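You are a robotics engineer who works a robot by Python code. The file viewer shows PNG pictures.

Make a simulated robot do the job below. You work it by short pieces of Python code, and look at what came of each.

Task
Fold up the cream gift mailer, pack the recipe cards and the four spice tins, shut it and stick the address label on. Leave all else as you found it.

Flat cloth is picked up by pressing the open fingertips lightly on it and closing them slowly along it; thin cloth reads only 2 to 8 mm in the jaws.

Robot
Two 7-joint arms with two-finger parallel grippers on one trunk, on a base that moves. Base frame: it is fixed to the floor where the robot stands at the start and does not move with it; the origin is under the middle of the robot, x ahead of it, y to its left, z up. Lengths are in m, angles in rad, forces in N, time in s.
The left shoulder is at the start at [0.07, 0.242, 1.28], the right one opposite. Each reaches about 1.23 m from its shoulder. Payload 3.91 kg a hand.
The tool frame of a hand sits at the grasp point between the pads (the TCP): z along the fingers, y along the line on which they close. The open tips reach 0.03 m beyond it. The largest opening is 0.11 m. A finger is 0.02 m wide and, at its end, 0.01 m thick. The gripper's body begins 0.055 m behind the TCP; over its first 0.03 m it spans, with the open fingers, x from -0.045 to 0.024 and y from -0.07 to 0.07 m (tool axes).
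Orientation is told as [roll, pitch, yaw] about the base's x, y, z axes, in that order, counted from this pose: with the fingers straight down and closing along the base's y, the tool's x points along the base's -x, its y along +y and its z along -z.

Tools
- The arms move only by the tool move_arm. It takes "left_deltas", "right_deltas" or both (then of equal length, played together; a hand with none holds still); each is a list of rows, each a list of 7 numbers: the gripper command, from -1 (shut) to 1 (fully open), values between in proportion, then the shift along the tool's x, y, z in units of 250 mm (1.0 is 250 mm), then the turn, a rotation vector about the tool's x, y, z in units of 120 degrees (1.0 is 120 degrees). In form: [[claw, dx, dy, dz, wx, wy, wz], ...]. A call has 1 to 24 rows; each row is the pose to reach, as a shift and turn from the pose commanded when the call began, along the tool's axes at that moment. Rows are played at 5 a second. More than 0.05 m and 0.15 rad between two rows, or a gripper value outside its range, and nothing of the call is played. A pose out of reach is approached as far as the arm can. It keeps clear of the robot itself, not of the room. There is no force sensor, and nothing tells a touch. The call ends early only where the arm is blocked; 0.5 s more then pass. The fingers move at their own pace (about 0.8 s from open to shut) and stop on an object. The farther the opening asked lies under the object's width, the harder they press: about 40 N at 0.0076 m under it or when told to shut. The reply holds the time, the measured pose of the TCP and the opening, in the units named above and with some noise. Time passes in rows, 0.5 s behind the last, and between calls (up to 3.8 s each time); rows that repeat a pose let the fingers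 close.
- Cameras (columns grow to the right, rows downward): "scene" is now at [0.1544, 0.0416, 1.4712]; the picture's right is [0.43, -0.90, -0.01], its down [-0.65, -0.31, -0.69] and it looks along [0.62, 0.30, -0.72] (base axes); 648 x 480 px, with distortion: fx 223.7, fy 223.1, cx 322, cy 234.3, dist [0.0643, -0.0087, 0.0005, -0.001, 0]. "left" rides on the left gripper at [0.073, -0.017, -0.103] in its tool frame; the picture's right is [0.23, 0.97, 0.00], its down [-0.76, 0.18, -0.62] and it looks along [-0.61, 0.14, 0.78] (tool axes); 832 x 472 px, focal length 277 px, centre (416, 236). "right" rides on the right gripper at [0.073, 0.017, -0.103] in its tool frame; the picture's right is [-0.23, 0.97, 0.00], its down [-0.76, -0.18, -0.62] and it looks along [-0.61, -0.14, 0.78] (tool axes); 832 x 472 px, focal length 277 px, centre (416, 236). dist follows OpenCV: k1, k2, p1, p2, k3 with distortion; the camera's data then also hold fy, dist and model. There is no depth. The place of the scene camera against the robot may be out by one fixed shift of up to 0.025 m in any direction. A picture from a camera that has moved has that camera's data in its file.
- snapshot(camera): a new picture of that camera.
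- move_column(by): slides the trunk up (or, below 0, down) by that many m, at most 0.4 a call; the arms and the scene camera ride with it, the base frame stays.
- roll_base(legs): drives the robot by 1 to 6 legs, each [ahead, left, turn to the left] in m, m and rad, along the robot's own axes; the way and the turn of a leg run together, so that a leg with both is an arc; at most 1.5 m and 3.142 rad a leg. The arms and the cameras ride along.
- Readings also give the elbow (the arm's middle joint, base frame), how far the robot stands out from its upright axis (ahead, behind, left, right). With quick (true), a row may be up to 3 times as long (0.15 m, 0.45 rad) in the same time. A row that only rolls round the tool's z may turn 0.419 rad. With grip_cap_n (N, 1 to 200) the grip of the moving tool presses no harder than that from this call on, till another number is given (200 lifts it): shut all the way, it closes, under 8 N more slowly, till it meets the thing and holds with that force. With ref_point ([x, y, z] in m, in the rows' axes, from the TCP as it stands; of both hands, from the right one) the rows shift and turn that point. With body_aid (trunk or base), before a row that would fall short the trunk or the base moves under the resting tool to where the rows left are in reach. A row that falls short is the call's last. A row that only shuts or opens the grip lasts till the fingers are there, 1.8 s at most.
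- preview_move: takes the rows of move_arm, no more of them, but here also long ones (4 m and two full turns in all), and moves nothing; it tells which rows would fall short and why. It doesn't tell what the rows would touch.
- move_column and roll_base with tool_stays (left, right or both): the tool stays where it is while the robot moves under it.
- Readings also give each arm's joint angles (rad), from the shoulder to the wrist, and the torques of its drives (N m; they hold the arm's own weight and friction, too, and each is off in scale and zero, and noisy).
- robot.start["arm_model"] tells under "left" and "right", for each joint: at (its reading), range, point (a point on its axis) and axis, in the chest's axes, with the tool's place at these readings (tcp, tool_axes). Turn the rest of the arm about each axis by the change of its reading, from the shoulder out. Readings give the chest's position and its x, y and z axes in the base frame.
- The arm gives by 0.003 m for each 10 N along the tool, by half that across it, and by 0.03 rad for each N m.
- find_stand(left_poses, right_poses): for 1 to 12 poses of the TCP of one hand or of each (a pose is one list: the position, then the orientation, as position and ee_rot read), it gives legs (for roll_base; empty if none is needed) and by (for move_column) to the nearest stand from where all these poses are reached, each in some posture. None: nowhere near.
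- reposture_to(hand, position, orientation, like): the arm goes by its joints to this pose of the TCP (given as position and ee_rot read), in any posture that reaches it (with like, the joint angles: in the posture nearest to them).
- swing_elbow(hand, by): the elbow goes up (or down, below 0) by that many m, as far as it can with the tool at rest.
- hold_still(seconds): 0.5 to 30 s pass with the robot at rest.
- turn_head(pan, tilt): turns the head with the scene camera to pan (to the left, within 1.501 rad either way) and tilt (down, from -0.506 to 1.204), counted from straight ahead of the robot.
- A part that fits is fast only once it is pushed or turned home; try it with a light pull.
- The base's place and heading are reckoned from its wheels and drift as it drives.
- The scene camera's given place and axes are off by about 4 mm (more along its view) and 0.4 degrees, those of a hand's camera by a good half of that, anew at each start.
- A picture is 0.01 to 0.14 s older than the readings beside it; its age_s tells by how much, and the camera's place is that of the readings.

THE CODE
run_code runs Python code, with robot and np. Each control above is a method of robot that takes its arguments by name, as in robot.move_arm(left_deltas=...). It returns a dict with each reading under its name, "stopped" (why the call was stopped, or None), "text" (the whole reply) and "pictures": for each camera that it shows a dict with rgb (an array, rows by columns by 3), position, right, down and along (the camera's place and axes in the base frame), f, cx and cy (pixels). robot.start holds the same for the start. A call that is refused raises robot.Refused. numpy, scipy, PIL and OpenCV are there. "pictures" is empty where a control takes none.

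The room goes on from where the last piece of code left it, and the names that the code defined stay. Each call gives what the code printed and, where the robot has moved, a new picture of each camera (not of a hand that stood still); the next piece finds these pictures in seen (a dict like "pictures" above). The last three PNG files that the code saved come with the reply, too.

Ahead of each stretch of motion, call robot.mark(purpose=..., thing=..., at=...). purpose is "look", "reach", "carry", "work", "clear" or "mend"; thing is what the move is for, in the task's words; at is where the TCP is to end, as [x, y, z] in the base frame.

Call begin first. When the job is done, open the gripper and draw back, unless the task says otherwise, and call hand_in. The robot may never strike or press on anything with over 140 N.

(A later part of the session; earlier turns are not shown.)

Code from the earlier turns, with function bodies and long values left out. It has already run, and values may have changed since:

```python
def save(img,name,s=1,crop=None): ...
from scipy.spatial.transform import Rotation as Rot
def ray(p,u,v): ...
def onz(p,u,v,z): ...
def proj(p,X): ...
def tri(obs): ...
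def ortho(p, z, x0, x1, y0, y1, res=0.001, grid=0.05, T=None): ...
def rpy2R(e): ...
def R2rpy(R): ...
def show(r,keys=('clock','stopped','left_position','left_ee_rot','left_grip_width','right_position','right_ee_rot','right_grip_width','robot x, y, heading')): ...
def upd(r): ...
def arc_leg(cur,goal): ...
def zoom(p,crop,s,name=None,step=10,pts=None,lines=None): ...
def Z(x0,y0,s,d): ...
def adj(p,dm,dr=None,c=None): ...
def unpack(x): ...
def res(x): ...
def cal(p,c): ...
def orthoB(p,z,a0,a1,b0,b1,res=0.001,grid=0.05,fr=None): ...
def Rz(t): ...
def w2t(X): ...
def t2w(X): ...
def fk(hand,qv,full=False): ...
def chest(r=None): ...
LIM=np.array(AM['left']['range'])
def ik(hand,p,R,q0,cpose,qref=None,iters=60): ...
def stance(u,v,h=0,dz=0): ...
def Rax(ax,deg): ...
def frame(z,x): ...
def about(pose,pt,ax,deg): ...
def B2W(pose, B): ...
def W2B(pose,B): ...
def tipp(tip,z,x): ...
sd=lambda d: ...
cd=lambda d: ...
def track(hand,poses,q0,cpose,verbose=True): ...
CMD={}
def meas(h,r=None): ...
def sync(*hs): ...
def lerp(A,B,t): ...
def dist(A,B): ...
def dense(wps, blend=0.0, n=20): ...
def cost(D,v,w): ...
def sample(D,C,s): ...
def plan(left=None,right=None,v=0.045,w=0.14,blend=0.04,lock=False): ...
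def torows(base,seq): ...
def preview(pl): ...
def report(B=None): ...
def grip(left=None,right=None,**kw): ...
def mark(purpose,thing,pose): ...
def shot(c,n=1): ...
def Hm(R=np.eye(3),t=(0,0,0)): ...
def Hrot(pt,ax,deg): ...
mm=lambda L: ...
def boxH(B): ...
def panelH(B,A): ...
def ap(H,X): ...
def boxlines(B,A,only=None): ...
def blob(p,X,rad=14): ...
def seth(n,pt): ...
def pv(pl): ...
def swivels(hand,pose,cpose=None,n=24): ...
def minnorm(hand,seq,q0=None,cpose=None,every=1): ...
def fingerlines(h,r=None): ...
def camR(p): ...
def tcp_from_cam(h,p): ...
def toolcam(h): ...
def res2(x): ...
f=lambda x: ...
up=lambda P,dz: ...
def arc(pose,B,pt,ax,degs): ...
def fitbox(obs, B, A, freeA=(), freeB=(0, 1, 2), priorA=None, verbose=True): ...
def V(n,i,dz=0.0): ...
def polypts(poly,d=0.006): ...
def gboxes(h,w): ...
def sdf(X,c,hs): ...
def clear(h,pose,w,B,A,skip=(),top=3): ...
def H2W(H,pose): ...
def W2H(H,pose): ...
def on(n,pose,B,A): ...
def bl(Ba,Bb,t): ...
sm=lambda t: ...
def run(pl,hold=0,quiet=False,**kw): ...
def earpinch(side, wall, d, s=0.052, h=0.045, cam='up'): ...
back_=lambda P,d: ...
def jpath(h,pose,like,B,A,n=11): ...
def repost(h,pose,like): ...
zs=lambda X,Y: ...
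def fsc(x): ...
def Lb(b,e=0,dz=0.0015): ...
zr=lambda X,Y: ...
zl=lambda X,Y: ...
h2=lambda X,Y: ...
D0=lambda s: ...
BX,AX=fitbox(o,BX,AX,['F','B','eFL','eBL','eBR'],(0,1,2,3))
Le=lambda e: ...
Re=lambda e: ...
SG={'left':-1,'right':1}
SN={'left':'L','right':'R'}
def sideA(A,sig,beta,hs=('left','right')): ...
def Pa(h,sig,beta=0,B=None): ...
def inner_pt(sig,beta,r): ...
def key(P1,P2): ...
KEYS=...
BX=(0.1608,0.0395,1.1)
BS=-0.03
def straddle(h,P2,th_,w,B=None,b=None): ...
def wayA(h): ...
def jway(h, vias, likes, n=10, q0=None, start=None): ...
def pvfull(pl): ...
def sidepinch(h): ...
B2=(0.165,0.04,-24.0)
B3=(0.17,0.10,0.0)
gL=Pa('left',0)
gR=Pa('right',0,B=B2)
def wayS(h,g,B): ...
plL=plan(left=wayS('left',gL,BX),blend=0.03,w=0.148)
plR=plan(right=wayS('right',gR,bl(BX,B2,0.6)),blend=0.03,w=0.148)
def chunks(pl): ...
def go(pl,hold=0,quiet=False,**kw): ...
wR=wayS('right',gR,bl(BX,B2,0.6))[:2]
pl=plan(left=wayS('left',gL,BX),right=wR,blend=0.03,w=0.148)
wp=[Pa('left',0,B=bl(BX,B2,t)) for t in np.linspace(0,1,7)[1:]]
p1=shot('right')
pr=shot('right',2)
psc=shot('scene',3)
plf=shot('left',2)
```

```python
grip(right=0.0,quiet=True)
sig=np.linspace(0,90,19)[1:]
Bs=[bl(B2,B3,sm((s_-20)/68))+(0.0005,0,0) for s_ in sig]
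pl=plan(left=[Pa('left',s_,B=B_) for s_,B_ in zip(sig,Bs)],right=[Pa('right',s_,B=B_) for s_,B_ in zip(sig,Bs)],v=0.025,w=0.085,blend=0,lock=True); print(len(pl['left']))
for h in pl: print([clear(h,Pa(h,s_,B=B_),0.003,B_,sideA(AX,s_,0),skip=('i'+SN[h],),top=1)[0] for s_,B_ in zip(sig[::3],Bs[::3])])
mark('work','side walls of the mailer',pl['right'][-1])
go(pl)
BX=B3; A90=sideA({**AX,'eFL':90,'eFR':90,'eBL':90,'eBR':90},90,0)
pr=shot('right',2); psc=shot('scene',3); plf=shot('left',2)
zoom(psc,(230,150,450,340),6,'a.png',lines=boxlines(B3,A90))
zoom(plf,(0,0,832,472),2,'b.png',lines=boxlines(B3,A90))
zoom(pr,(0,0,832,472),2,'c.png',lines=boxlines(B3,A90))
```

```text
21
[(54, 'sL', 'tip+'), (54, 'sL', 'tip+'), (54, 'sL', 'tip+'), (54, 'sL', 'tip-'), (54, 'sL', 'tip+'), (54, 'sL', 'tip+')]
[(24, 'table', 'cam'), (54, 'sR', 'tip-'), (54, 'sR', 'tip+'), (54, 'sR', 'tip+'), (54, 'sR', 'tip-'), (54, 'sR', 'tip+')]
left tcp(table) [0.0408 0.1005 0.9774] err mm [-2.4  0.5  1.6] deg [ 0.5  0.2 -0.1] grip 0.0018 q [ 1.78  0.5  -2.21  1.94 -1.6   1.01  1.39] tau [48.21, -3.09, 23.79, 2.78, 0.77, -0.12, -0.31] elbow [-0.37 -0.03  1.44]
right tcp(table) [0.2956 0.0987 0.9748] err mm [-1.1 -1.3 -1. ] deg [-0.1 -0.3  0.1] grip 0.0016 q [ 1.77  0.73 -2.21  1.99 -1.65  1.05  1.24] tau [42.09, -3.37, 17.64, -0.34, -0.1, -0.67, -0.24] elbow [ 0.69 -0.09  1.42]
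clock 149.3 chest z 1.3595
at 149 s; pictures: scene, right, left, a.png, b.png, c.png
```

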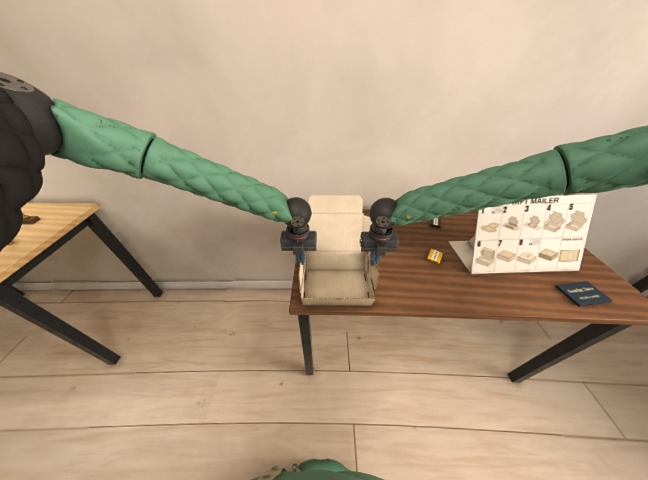

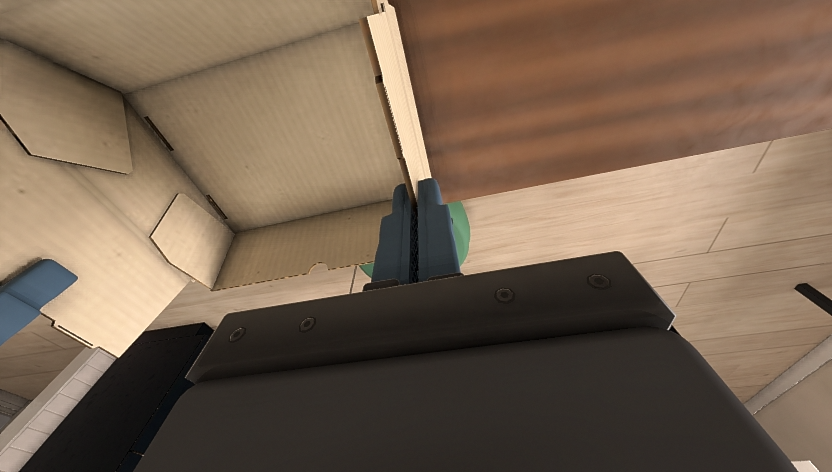

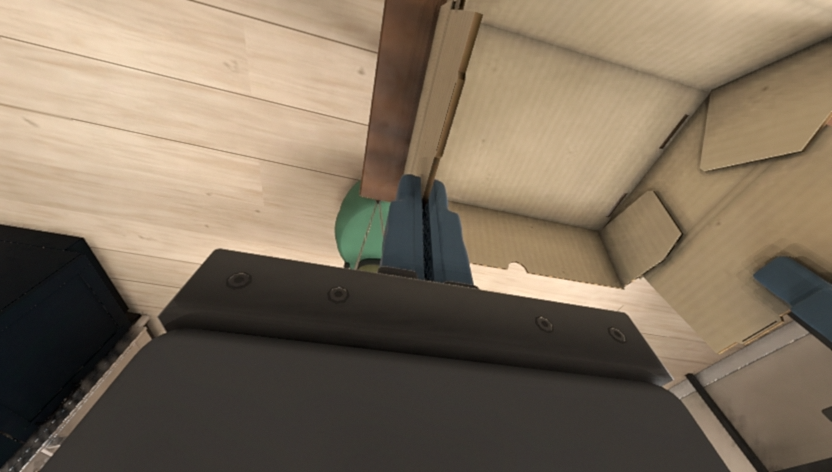

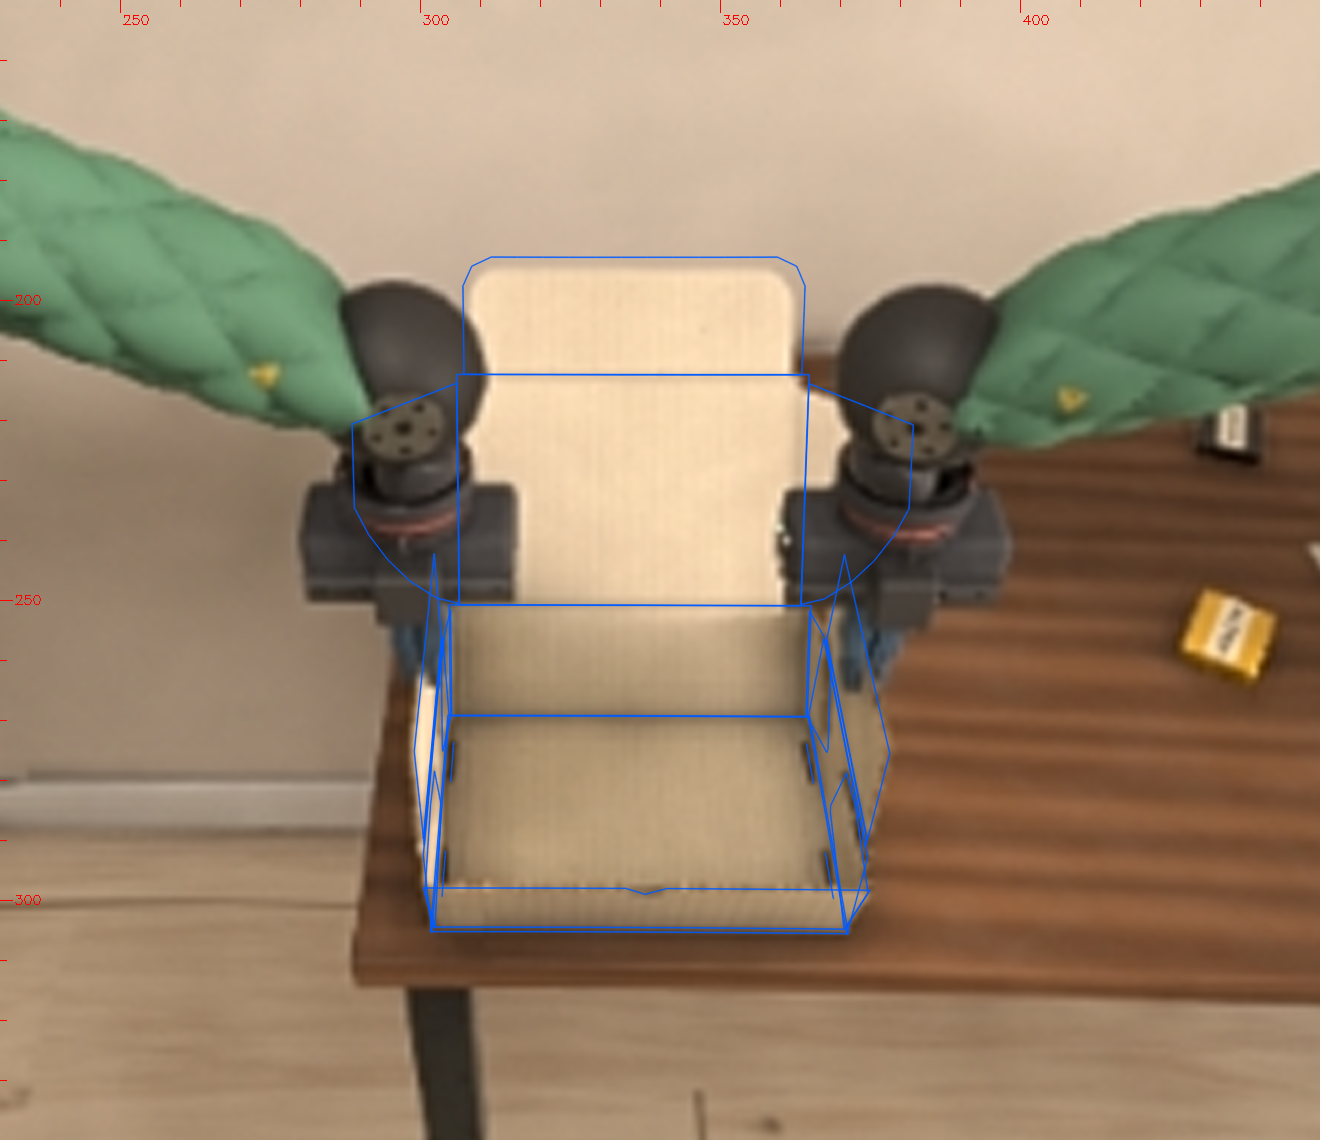

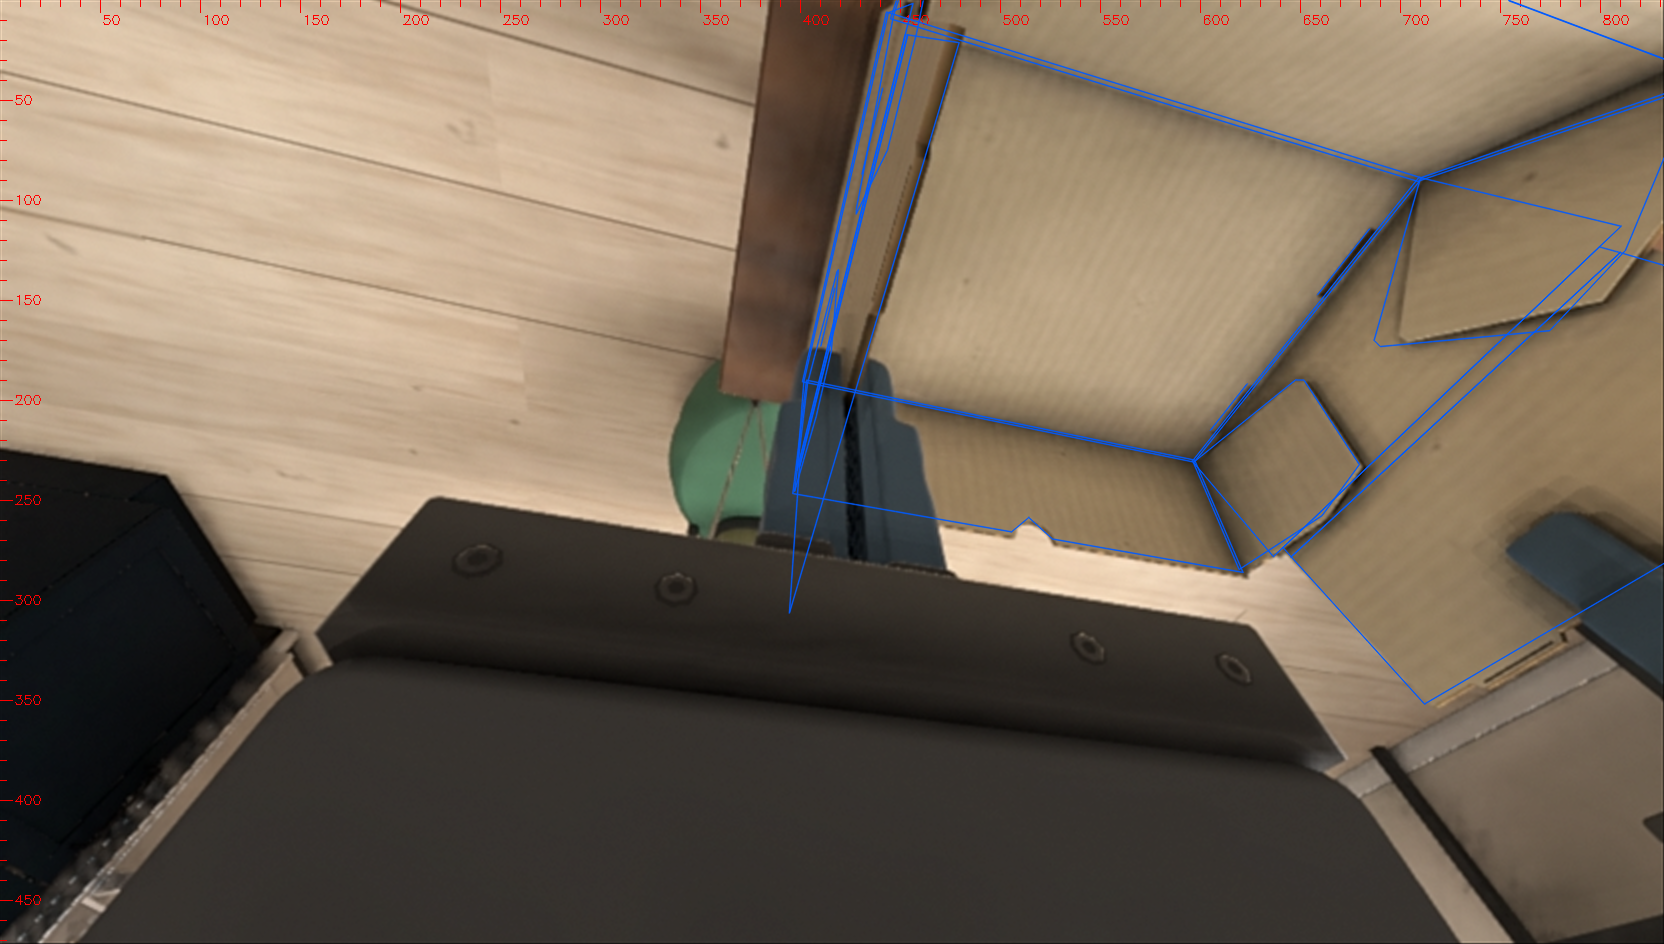

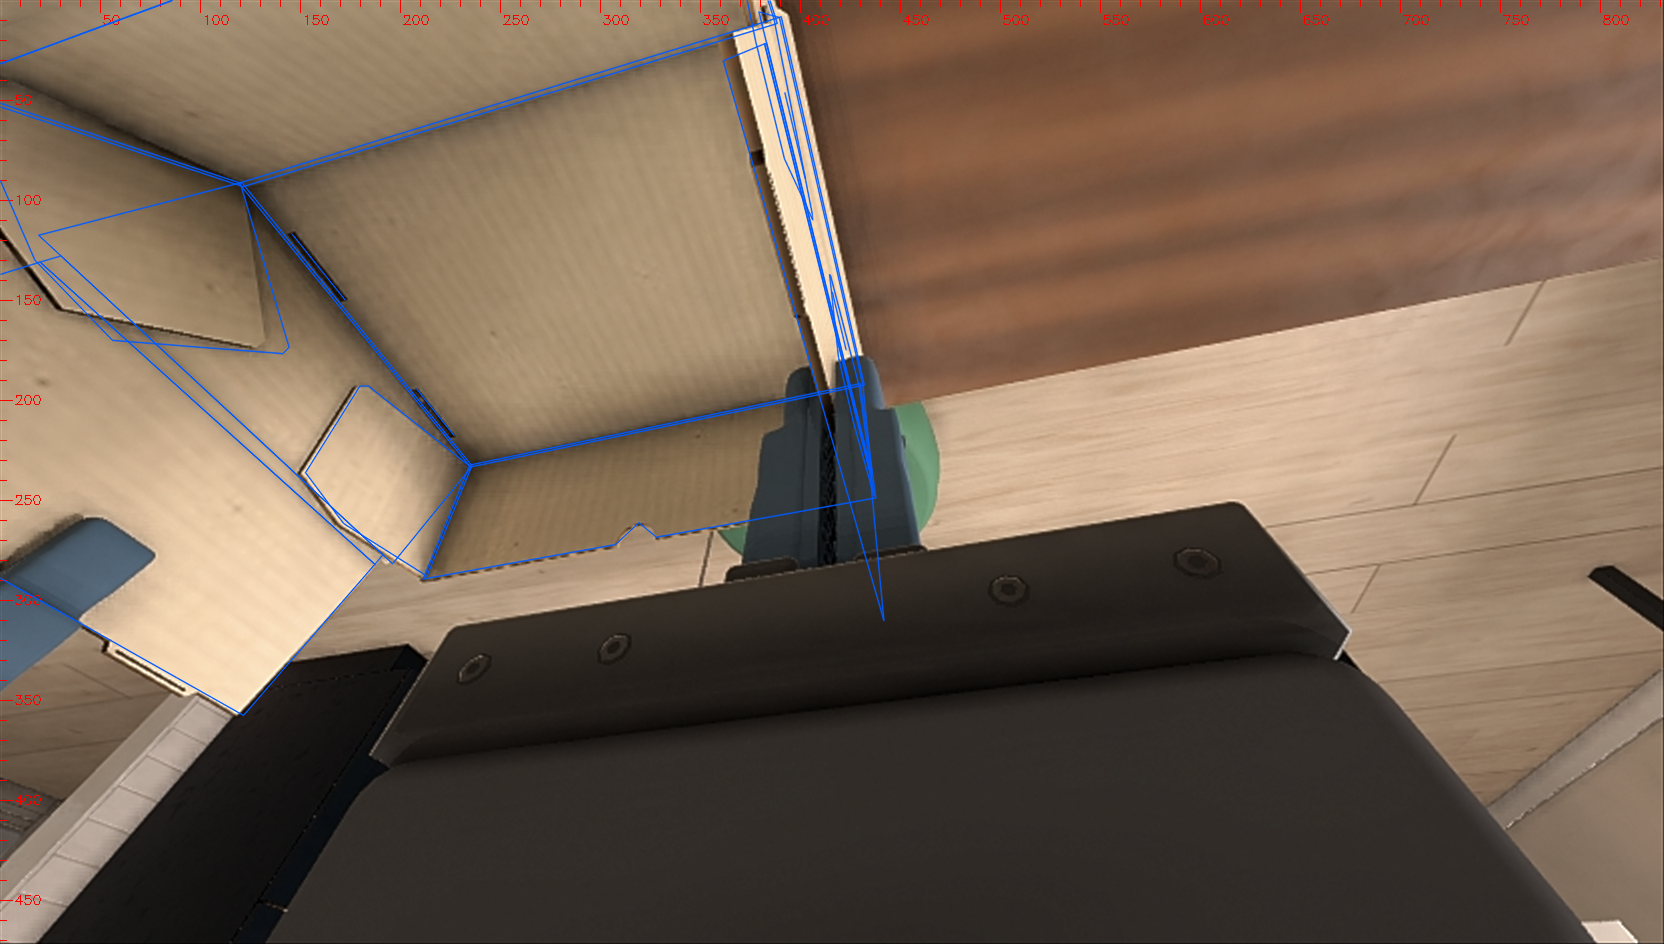

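```python
import inspect
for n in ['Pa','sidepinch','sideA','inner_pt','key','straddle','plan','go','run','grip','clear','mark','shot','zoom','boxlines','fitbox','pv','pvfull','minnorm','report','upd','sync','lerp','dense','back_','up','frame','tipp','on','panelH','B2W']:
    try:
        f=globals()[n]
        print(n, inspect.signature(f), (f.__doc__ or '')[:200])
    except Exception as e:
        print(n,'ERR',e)
print(KEYS)
print(BS,SG,SN,BX,B3,AX)
report()
```

```text
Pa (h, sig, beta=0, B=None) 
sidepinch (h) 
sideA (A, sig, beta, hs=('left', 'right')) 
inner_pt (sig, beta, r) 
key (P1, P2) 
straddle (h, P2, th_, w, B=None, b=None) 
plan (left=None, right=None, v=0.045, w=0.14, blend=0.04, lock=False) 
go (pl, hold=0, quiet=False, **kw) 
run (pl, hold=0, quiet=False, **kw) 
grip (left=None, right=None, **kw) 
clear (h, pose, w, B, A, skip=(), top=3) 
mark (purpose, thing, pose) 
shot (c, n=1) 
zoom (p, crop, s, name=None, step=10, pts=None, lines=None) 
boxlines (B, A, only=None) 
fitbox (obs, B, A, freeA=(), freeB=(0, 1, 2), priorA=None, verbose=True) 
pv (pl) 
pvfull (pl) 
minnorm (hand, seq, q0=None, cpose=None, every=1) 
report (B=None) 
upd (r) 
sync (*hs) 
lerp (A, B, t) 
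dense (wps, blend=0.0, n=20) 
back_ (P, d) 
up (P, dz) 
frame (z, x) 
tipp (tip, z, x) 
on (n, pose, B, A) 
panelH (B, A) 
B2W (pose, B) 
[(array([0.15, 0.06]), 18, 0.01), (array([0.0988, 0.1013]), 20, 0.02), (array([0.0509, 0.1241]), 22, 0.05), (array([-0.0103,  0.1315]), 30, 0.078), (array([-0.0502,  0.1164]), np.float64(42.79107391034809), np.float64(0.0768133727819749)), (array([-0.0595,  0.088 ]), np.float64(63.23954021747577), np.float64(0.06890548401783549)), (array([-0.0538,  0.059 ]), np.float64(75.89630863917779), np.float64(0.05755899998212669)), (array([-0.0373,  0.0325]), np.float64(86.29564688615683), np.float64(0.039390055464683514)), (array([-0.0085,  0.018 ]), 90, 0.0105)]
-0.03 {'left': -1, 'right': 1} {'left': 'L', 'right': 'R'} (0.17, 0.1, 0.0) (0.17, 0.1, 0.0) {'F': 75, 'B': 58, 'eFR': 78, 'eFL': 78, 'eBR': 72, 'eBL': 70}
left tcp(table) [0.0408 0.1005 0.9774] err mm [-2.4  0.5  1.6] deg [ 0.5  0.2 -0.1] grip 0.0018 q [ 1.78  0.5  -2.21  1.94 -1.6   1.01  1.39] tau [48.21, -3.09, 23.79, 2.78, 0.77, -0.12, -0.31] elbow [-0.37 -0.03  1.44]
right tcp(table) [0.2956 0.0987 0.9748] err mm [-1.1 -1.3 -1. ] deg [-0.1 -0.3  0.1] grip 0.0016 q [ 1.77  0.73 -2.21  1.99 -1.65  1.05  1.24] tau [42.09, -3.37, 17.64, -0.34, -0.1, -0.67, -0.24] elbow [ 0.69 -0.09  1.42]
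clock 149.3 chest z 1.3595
at 149 s; pictures: none, as the robot has not moved
```

```python
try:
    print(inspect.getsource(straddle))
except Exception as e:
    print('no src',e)
import dis
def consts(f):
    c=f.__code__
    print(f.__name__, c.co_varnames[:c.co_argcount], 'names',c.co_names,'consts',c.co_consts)
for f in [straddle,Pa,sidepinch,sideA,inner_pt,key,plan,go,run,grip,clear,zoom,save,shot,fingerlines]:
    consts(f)
A90=sideA(AX,90,0); print(A90)
pS=shot('scene',3); pL=shot('left',2); pR=shot('right',2)
from PIL import Image
Image.fromarray(pS['rgb'].astype('uint8')).resize((1296,960),Image.LANCZOS).save('s.png')
Image.fromarray(pL['rgb'].astype('uint8')).resize((1664,944),Image.LANCZOS).save('l.png')
Image.fromarray(pR['rgb'].astype('uint8')).resize((1664,944),Image.LANCZOS).save('r.png')
```

```text
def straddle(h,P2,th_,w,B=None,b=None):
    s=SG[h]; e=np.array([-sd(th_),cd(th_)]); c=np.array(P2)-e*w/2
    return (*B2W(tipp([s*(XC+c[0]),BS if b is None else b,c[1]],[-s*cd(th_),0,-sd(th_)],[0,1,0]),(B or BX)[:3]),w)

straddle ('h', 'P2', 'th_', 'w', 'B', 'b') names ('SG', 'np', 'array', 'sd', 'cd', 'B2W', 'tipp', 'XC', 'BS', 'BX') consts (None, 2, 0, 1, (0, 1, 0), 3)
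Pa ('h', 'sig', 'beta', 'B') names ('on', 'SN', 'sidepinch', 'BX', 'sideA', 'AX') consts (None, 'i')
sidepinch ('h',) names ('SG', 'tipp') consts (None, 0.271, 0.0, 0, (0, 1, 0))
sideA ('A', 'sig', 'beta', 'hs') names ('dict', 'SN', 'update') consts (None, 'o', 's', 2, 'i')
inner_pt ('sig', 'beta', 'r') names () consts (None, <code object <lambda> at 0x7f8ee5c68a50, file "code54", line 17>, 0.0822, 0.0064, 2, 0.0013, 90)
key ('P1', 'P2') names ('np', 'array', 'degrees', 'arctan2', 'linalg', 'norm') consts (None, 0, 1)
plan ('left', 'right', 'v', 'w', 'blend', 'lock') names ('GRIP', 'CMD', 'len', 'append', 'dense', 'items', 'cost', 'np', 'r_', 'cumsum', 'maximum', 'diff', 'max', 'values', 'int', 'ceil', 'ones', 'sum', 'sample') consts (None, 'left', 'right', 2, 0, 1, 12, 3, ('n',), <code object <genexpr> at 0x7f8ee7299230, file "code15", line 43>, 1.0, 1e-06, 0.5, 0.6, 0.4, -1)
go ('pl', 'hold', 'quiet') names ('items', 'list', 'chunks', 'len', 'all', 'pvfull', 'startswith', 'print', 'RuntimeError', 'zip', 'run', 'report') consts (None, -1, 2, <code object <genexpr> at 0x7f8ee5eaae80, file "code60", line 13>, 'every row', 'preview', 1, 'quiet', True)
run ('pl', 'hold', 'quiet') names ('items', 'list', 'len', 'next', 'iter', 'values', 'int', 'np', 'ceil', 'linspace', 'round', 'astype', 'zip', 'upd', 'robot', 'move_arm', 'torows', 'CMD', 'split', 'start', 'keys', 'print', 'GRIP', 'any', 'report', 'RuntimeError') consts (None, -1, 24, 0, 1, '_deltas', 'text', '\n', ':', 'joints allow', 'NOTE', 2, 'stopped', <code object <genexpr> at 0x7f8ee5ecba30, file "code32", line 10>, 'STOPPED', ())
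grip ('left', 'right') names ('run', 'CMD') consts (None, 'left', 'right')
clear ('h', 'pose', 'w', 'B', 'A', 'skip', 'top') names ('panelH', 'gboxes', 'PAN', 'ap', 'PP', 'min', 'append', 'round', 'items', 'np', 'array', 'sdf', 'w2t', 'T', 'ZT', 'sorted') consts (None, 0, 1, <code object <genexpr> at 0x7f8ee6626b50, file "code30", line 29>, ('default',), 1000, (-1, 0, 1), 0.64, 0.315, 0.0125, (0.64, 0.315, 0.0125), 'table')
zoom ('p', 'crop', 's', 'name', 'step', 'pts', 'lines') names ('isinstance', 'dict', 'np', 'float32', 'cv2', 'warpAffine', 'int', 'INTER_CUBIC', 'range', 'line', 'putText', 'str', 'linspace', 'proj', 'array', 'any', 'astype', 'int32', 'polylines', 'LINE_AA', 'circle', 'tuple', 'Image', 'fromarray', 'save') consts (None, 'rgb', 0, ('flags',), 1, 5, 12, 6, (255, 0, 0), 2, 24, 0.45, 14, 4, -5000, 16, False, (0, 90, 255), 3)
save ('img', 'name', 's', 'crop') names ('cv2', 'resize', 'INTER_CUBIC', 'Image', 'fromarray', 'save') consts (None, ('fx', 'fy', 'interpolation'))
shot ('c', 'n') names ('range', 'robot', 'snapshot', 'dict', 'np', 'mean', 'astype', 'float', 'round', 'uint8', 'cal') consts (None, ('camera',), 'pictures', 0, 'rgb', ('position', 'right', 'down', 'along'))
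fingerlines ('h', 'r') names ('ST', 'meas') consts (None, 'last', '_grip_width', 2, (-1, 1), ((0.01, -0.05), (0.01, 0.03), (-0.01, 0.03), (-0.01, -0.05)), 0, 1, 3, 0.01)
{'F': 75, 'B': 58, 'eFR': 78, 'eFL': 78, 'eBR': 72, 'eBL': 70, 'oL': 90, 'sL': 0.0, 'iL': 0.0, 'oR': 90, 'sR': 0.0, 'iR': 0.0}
at 149 s; pictures: s.png, l.png, r.png
```

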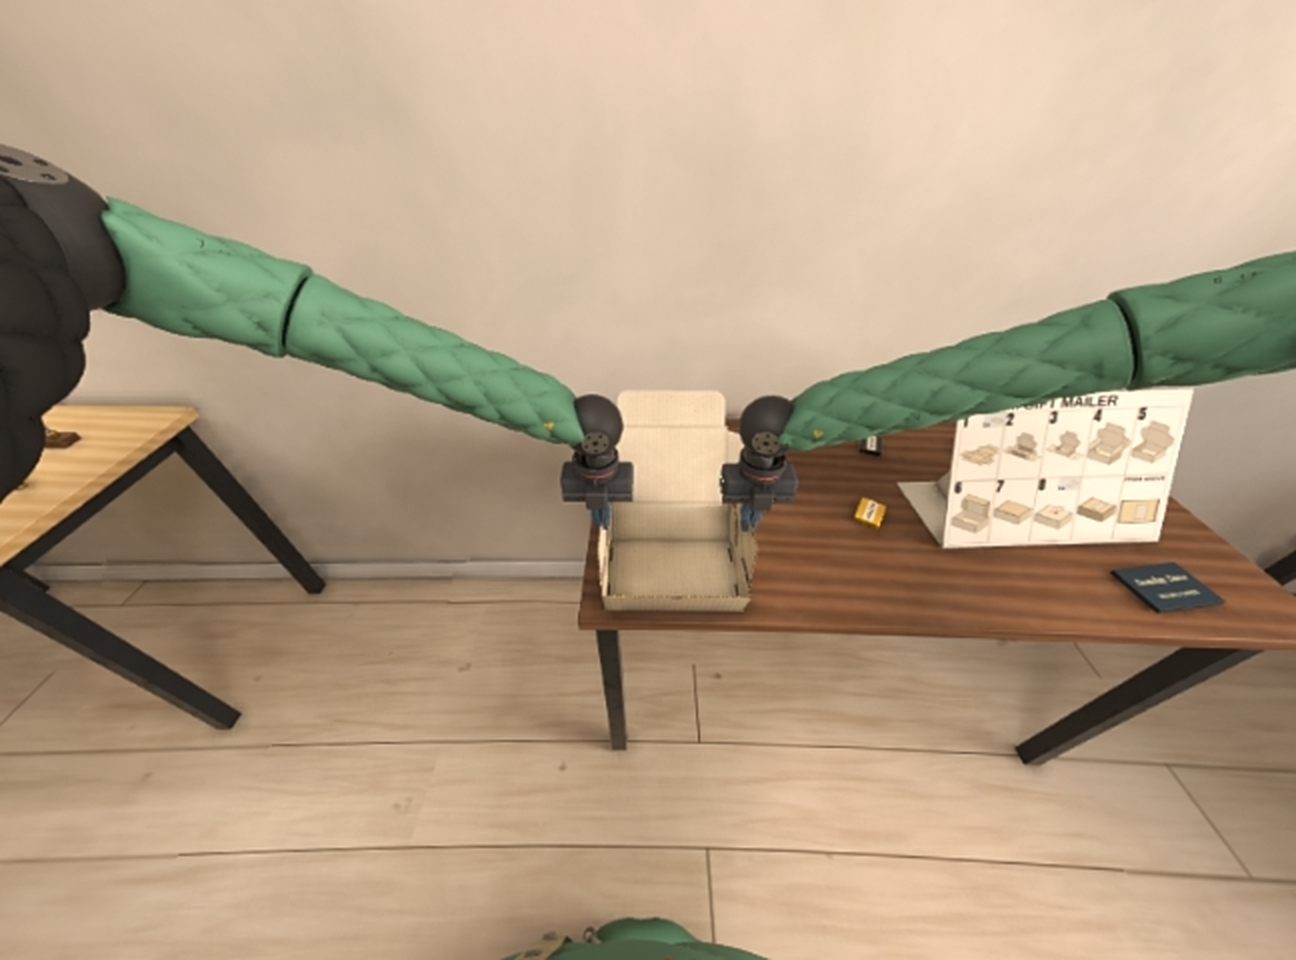

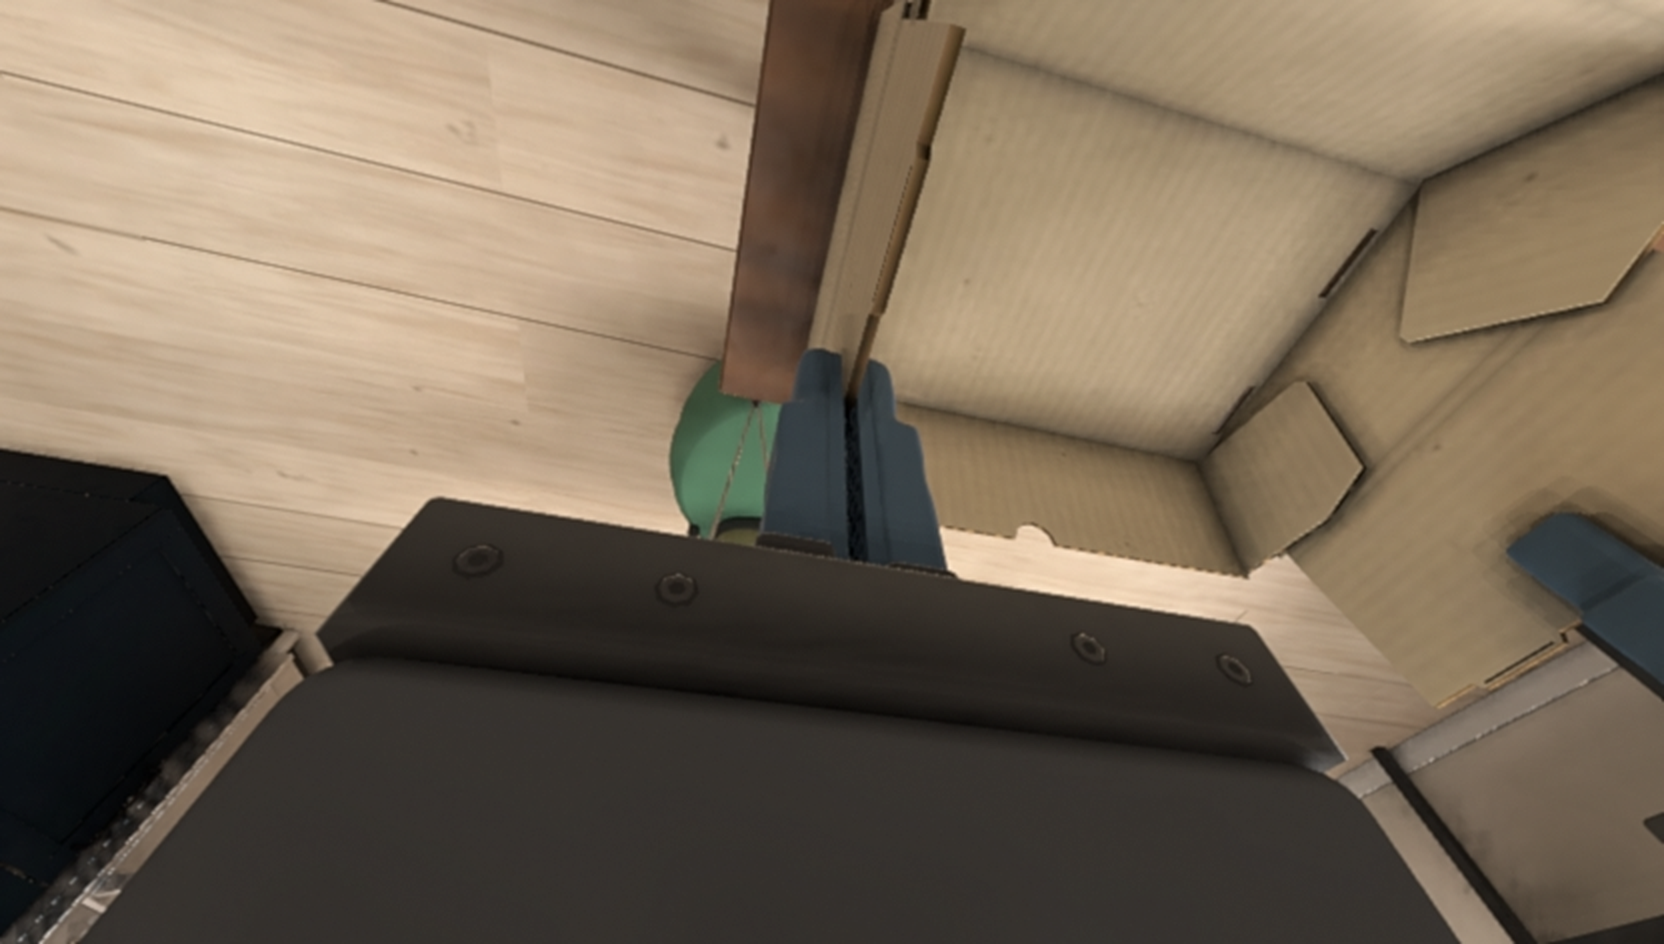

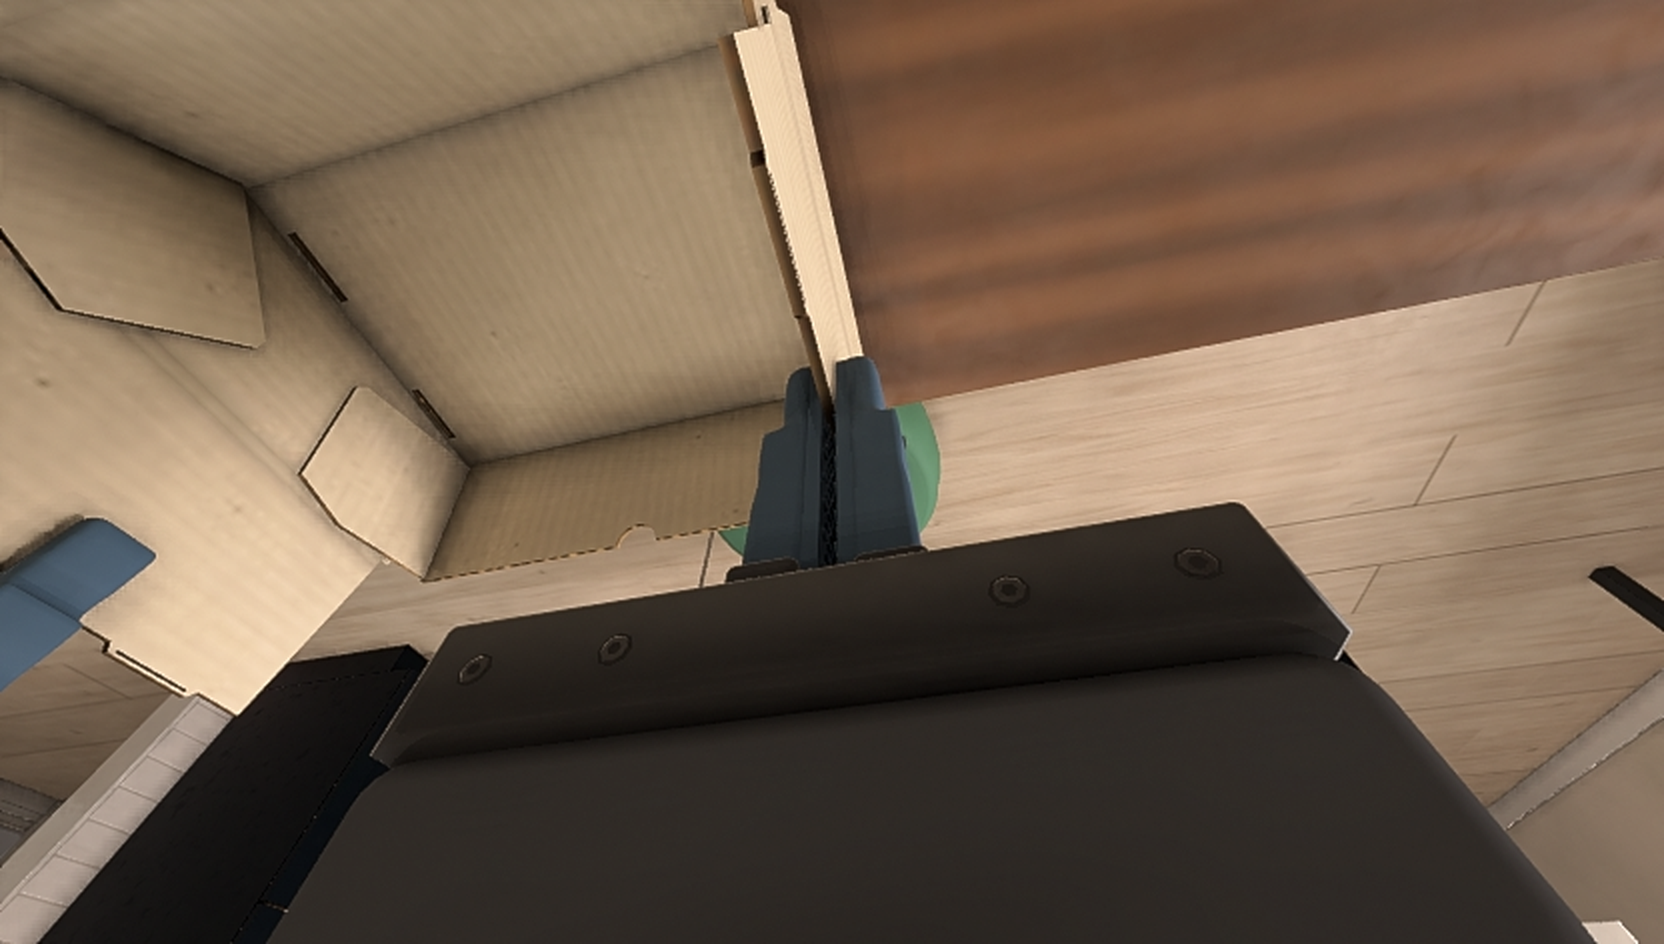

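```python
Bc=(B3[0]+0.0005,B3[1],0.0)
def seqfor(h):
    S=[(*Pa(h,s,B=Bc),0.0) for s in (80,70,60,52,45)]
    S.append((*back_(Pa(h,44,B=Bc),0.032),0.016))
    S.append(straddle(h,(0.150,0.092),33,0.012))
    S.append(straddle(h,(0.122,0.085),24,0.012))
    S+=[straddle(h,*k) for k in KEYS[1:]]
    return S
for h in ('left','right'):
    print(h); S=seqfor(h)
    D=dense([(*CMD[h],0)]+S,0,n=4)
    minnorm(h,D,every=4)
```

```text
left
0 [ 1.76  0.49 -2.2   1.91 -1.58  1.01  1.36] 0.000 [-0.36 -0.03  1.43]
4 [ 1.73  0.62 -2.18  1.93 -1.57  0.88  1.25] 0.000 [-0.42 -0.06  1.41]
8 [ 1.67  0.75 -2.14  1.94 -1.51  0.76  1.09] 0.000 [-0.48 -0.09  1.38]
12 [ 1.59  0.85 -2.08  1.92 -1.37  0.66  0.86] 0.000 [-0.52 -0.13  1.35]
16 [ 1.48  0.92 -2.    1.89 -1.21  0.61  0.63] 0.000 [-0.54 -0.16  1.31]
20 [ 1.36  0.97 -1.9   1.85 -1.04  0.6   0.4 ] 0.000 [-0.56 -0.19  1.28]
24 [ 1.37  1.02 -1.87  1.86 -0.99  0.65  0.35] 0.000 [-0.57 -0.21  1.29]
28 [ 1.14  1.09 -1.72  1.82 -0.72  0.66 -0.02] 0.000 [-0.59 -0.26  1.24]
32 [ 1.01  1.05 -1.61  1.77 -0.54  0.68 -0.2 ] 0.000 [-0.58 -0.26  1.2 ]
36 [ 0.97  1.03 -1.56  1.78 -0.47  0.68 -0.24] 0.000 [-0.58 -0.26  1.19]
40 [ 1.03  0.99 -1.62  1.82 -0.54  0.6  -0.14] 0.000 [-0.56 -0.23  1.19]
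44 [ 1.21  0.91 -1.81  1.87 -0.73  0.46  0.11] 0.000 [-0.53 -0.18  1.23]
48 [ 1.52  0.74 -2.16  1.9  -0.97  0.31  0.49] 0.000 [-0.48 -0.09  1.32]
52 [ 1.84  0.4  -2.57  1.92 -1.27  0.21  1.09] 0.000 [-0.32 -0.01  1.47]
56 [ 1.84  0.31 -2.56  1.9  -1.51  0.4   1.4 ] 0.000 [-0.28  0.    1.47]
60 [ 1.81  0.24 -2.56  1.86 -1.56  0.56  1.49] 0.000 [-0.24  0.01  1.46]
64 [ 1.8   0.23 -2.57  1.85 -1.58  0.61  1.5 ] 0.000 [-0.24  0.01  1.45]
right
0 [ 1.76  0.72 -2.21  1.96 -1.63  1.05  1.21] 0.000 [ 0.69 -0.09  1.42]
4 [ 1.72  0.84 -2.18  1.96 -1.57  0.93  1.06] 0.000 [ 0.74 -0.13  1.4 ]
8 [ 1.67  0.95 -2.13  1.94 -1.45  0.82  0.86] 0.000 [ 0.78 -0.17  1.37]
12 [ 1.58  1.04 -2.07  1.9  -1.26  0.74  0.6 ] 0.000 [ 0.8  -0.21  1.34]
16 [ 1.48  1.09 -1.99  1.85 -1.06  0.72  0.36] 0.000 [ 0.82 -0.23  1.32]
20 [ 1.37  1.12 -1.91  1.79 -0.88  0.72  0.15] 0.000 [ 0.83 -0.25  1.3 ]
24 [ 1.38  1.16 -1.89  1.79 -0.84  0.77  0.11] 0.000 [ 0.84 -0.27  1.3 ]
28 [ 1.2   1.21 -1.79  1.73 -0.56  0.81 -0.22] 0.000 [ 0.85 -0.3   1.27]
32 [ 1.09  1.17 -1.72  1.69 -0.38  0.84 -0.38] 0.000 [ 0.84 -0.29  1.24]
36 [ 1.07  1.15 -1.69  1.7  -0.32  0.85 -0.42] 0.000 [ 0.83 -0.29  1.23]
40 [ 1.11  1.12 -1.72  1.76 -0.37  0.75 -0.34] 0.000 [ 0.83 -0.27  1.24]
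44 [ 1.23  1.06 -1.84  1.83 -0.57  0.6  -0.12] 0.000 [ 0.81 -0.23  1.25]
48 [ 1.48  0.96 -2.11  1.9  -0.86  0.46  0.25] 0.000 [ 0.78 -0.17  1.31]
52 [ 1.83  0.66 -2.55  1.94 -1.2   0.33  0.81] 0.000 [ 0.67 -0.08  1.44]
56 [ 1.83  0.56 -2.56  1.94 -1.53  0.47  1.2 ] 0.000 [ 0.62 -0.05  1.45]
60 [ 1.8   0.49 -2.56  1.92 -1.65  0.62  1.35] 0.000 [ 0.59 -0.03  1.44]
64 [ 1.78  0.49 -2.56  1.9  -1.69  0.67  1.38] 0.000 [ 0.59 -0.03  1.43]
at 149 s; pictures: none, as the robot has not moved
```

```python
def swing_sim(h,pose,q0,dz,cpose=None):
    cpose=cpose or chest(); cp,cR=cpose; qv=np.array(q0,float); p=cR.T@(pose[0]-cp); R=cR.T@pose[1]
    z0=(cR@fk(h,qv,True)[2][3])[2]
    for it in range(400):
        pp,RR,pts,axs=fk(h,qv,True); z=(cR@pts[3])[2]
        e=np.r_[p-pp,0.3*Rot.from_matrix(R@RR.T).as_rotvec()]; J=np.r_[np.cross(axs,pp-pts).T,0.3*axs.T]
        n=np.linalg.svd(J)[2][-1]; g=(cR@fk(h,qv+1e-4*n,True)[2][3])[2]-z; g/=1e-4
        step=np.clip((z0+dz-z)/g,-0.03,0.03) if abs(g)>1e-3 else 0
        qv=np.clip(qv+np.linalg.pinv(J)@e+n*step,LIM[:,0],LIM[:,1])
        if abs(z0+dz-z)<1e-3 and np.linalg.norm(e)<1e-4: break
    return qv
for h in ('left','right'):
    S=seqfor(h); Q=minnorm(h,dense([(*CMD[h],0)]+S[:6],0,n=4),every=0)
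    for dz in(-0.15,-0.25):
        q=swing_sim(h,S[5],Q[-1],dz); print(h,dz)
        minnorm(h,dense(S[5:],0,n=4),q0=q,every=4)
```

```text
left -0.15
0 [ 0.76  0.99 -1.08  1.86 -1.36  0.97  0.54] 0.000 [-0.57 -0.28  1.14]
4 [ 0.59  1.03 -0.99  1.82 -1.11  0.9   0.24] 0.000 [-0.58 -0.33  1.12]
8 [ 0.51  0.97 -0.94  1.77 -0.97  0.89  0.1 ] 0.000 [-0.56 -0.33  1.08]
12 [ 0.5   0.94 -0.92  1.78 -0.93  0.88  0.08] 0.000 [-0.55 -0.33  1.07]
16 [ 0.55  0.91 -0.97  1.82 -1.02  0.82  0.19] 0.000 [-0.54 -0.31  1.07]
20 [ 0.68  0.87 -1.11  1.87 -1.26  0.77  0.45] 0.000 [-0.52 -0.26  1.08]
24 [ 0.82  0.82 -1.25  1.9  -1.58  0.83  0.79] 0.000 [-0.5  -0.22  1.1 ]
28 [ 0.96  0.74 -1.38  1.92 -1.86  1.08  1.1 ] 0.000 [-0.47 -0.16  1.12]
32 [ 1.01  0.67 -1.46  1.9  -1.97  1.25  1.2 ] 0.000 [-0.44 -0.13  1.13]
36 [ 1.05  0.62 -1.53  1.86 -2.04  1.39  1.26] 0.000 [-0.41 -0.11  1.13]
40 [ 1.05  0.61 -1.55  1.85 -2.06  1.42  1.27] 0.000 [-0.41 -0.11  1.13]
left -0.25
0 [ 0.47  0.84 -0.66  1.86 -1.54  1.22  0.57] 0.000 [-0.52 -0.31  1.04]
4 [ 0.3   0.86 -0.56  1.82 -1.34  1.13  0.34] 0.000 [-0.53 -0.37  1.02]
8 [ 0.26  0.79 -0.53  1.77 -1.24  1.12  0.24] 0.000 [-0.5  -0.38  0.99]
12 [ 0.25  0.76 -0.52  1.78 -1.21  1.11  0.23] 0.000 [-0.49 -0.38  0.98]
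16 [ 0.3   0.73 -0.57  1.82 -1.29  1.07  0.33] 0.000 [-0.48 -0.36  0.97]
20 [ 0.39  0.7  -0.69  1.87 -1.5   1.04  0.52] 0.000 [-0.46 -0.32  0.97]
24 [ 0.5   0.67 -0.81  1.9  -1.75  1.12  0.75] 0.000 [-0.45 -0.28  0.99]
28 [ 0.63  0.63 -0.96  1.92 -2.01  1.35  0.99] 0.000 [-0.43 -0.23  1.01]
32 [ 0.7   0.59 -1.06  1.9  -2.13  1.51  1.07] 0.000 [-0.4  -0.2   1.01]
36 [ 0.74  0.55 -1.14  1.86 -2.22  1.63  1.11] 0.000 [-0.39 -0.18  1.02]
40 [ 0.75  0.56 -1.17  1.85 -2.25  1.65  1.11] 0.000 [-0.39 -0.18  1.02]
right -0.15
0 [ 0.62  1.1  -0.9   1.79 -1.24  1.08  0.33] 0.000 [ 0.82 -0.33  1.15]
4 [ 0.46  1.12 -0.83  1.73 -0.99  1.04  0.06] 0.000 [ 0.83 -0.37  1.14]
8 [ 0.4   1.06 -0.79  1.69 -0.87  1.04 -0.04] 0.000 [ 0.81 -0.37  1.11]
12 [ 0.39  1.04 -0.77  1.7  -0.82  1.04 -0.05] 0.000 [ 0.81 -0.37  1.1 ]
16 [ 0.43  1.02 -0.81  1.76 -0.9   0.97  0.04] 0.000 [ 0.8  -0.36  1.09]
20 [ 0.54  0.99 -0.92  1.83 -1.12  0.9   0.26] 0.000 [ 0.79 -0.33  1.1 ]
24 [ 0.67  0.96 -1.06  1.9  -1.44  0.91  0.57] 0.000 [ 0.78 -0.29  1.11]
28 [ 0.81  0.91 -1.2   1.94 -1.79  1.12  0.9 ] 0.000 [ 0.76 -0.24  1.12]
32 [ 0.87  0.85 -1.28  1.94 -1.95  1.29  1.02] 0.000 [ 0.74 -0.21  1.12]
36 [ 0.9   0.8  -1.34  1.92 -2.06  1.42  1.09] 0.000 [ 0.72 -0.19  1.12]
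40 [ 0.91  0.8  -1.37  1.9  -2.09  1.45  1.09] 0.000 [ 0.72 -0.19  1.12]
right -0.25
0 [ 0.35  0.92 -0.47  1.79 -1.44  1.31  0.39] 0.000 [ 0.78 -0.36  1.05]
4 [ 0.19  0.92 -0.37  1.73 -1.25  1.27  0.19] 0.000 [ 0.78 -0.41  1.04]
8 [ 0.17  0.85 -0.35  1.69 -1.15  1.27  0.12] 0.000 [ 0.75 -0.41  1.  ]
12 [ 0.16  0.82 -0.34  1.7  -1.12  1.27  0.12] 0.000 [ 0.74 -0.41  0.99]
16 [ 0.19  0.8  -0.38  1.76 -1.19  1.22  0.2 ] 0.000 [ 0.73 -0.4   0.99]
20 [ 0.27  0.79 -0.49  1.83 -1.37  1.16  0.37] 0.000 [ 0.73 -0.37  0.99]
24 [ 0.37  0.79 -0.62  1.9  -1.62  1.19  0.58] 0.000 [ 0.72 -0.34  1.  ]
28 [ 0.51  0.77 -0.78  1.94 -1.93  1.38  0.82] 0.000 [ 0.71 -0.29  1.02]
32 [ 0.57  0.74 -0.88  1.94 -2.09  1.51  0.91] 0.000 [ 0.7  -0.26  1.02]
36 [ 0.62  0.71 -0.97  1.92 -2.21  1.63  0.96] 0.000 [ 0.68 -0.24  1.02]
40 [ 0.62  0.71 -0.99  1.9  -2.25  1.65  0.96] 0.000 [ 0.68 -0.24  1.02]
at 149 s; pictures: none, as the robot has not moved
```

```python
W={h:[(*Pa(h,s,B=Bc),0.0) for s in np.linspace(90,43,12)[1:]] for h in('left','right')}
mark('work','side walls of the gift mailer',W['right'][-1])
go(plan(left=W['left'],right=W['right'],v=0.03,w=0.11,blend=0,lock=True),quiet=True)
grip(left=0.014,right=0.014,quiet=True)
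W={h:[(*back_(Pa(h,42,B=Bc),0.033),0.014)] for h in('left','right')}
mark('reach','inner side walls of the gift mailer',W['right'][-1])
r=go(plan(left=W['left'],right=W['right'],v=0.025,lock=True))
```

```text
left tcp(table) [-0.1118  0.0977  0.9403] err mm [-1.6 -2.3  0.6] deg [0.2 0.2 0. ] grip 0.0139 q [ 1.34  1.05 -1.84  1.87 -0.97  0.65  0.31] tau [37.46, 7.86, 24.14, 7.61, 1.17, 0.16, -0.39] elbow [-0.58 -0.23  1.28]
right tcp(table) [0.4506 0.0989 0.9384] err mm [-0.7 -1.1 -1.3] deg [-0.   0.2  0.2] grip 0.0138 q [ 1.35  1.18 -1.85  1.79 -0.81  0.78  0.06] tau [31.96, 8.18, 16.87, 2.4, 0.71, 0.02, -0.3] elbow [ 0.84 -0.28  1.3 ]
clock 153.9 chest z 1.3589
at 154 s; pictures: scene, right, left
```

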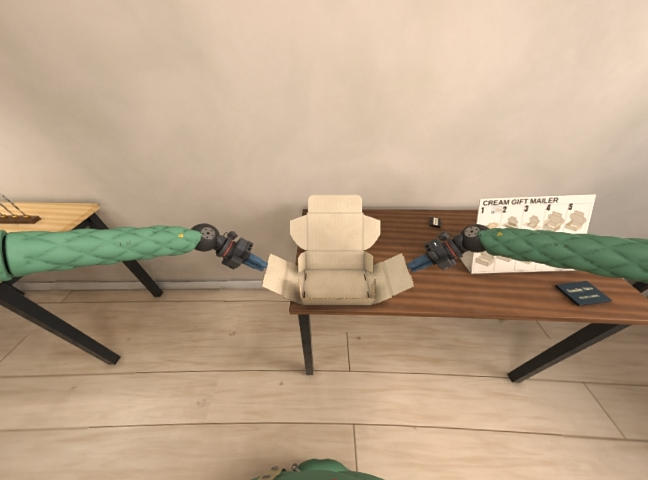

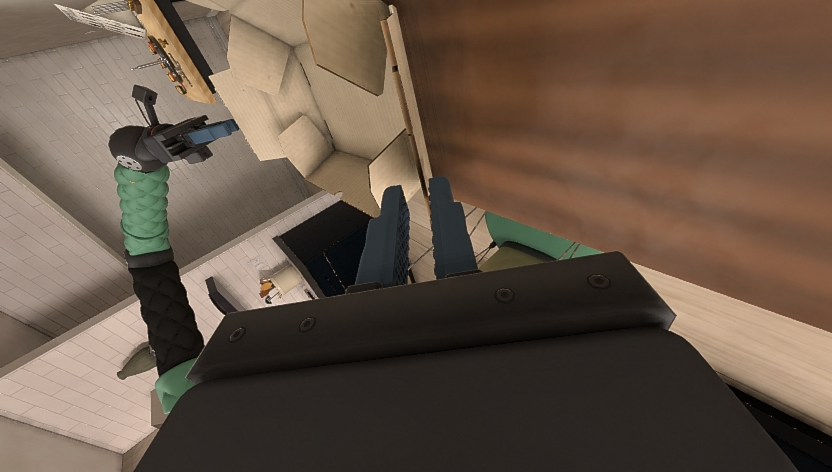

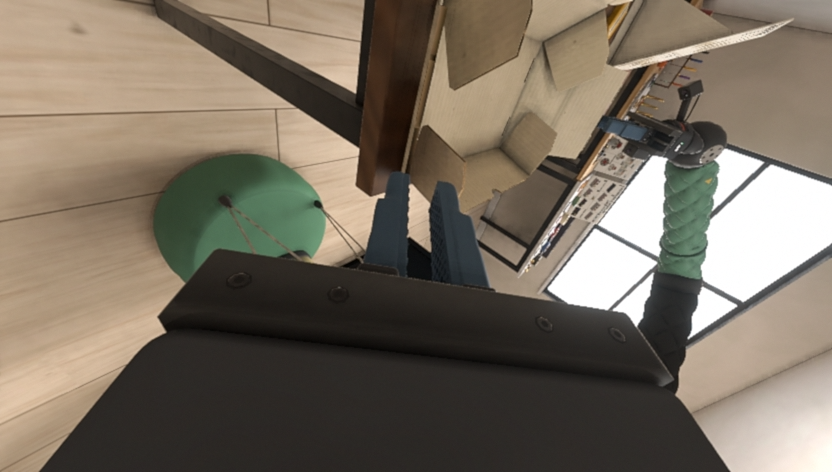

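```python
pS=shot('scene',3); pL=shot('left',2); pR=shot('right',2)
A1=sideA(dict(AX,B=55),40,0)
zoom(pS,(240,180,440,320),6,'s.png',lines=boxlines(B3,A1))
zoom(pL,(380,0,680,260),4,'l.png',lines=boxlines(B3,A1))
zoom(pR,(170,0,470,260),4,'r.png',lines=boxlines(B3,A1))
```

```text
at 154 s; pictures: s.png, l.png, r.png
```

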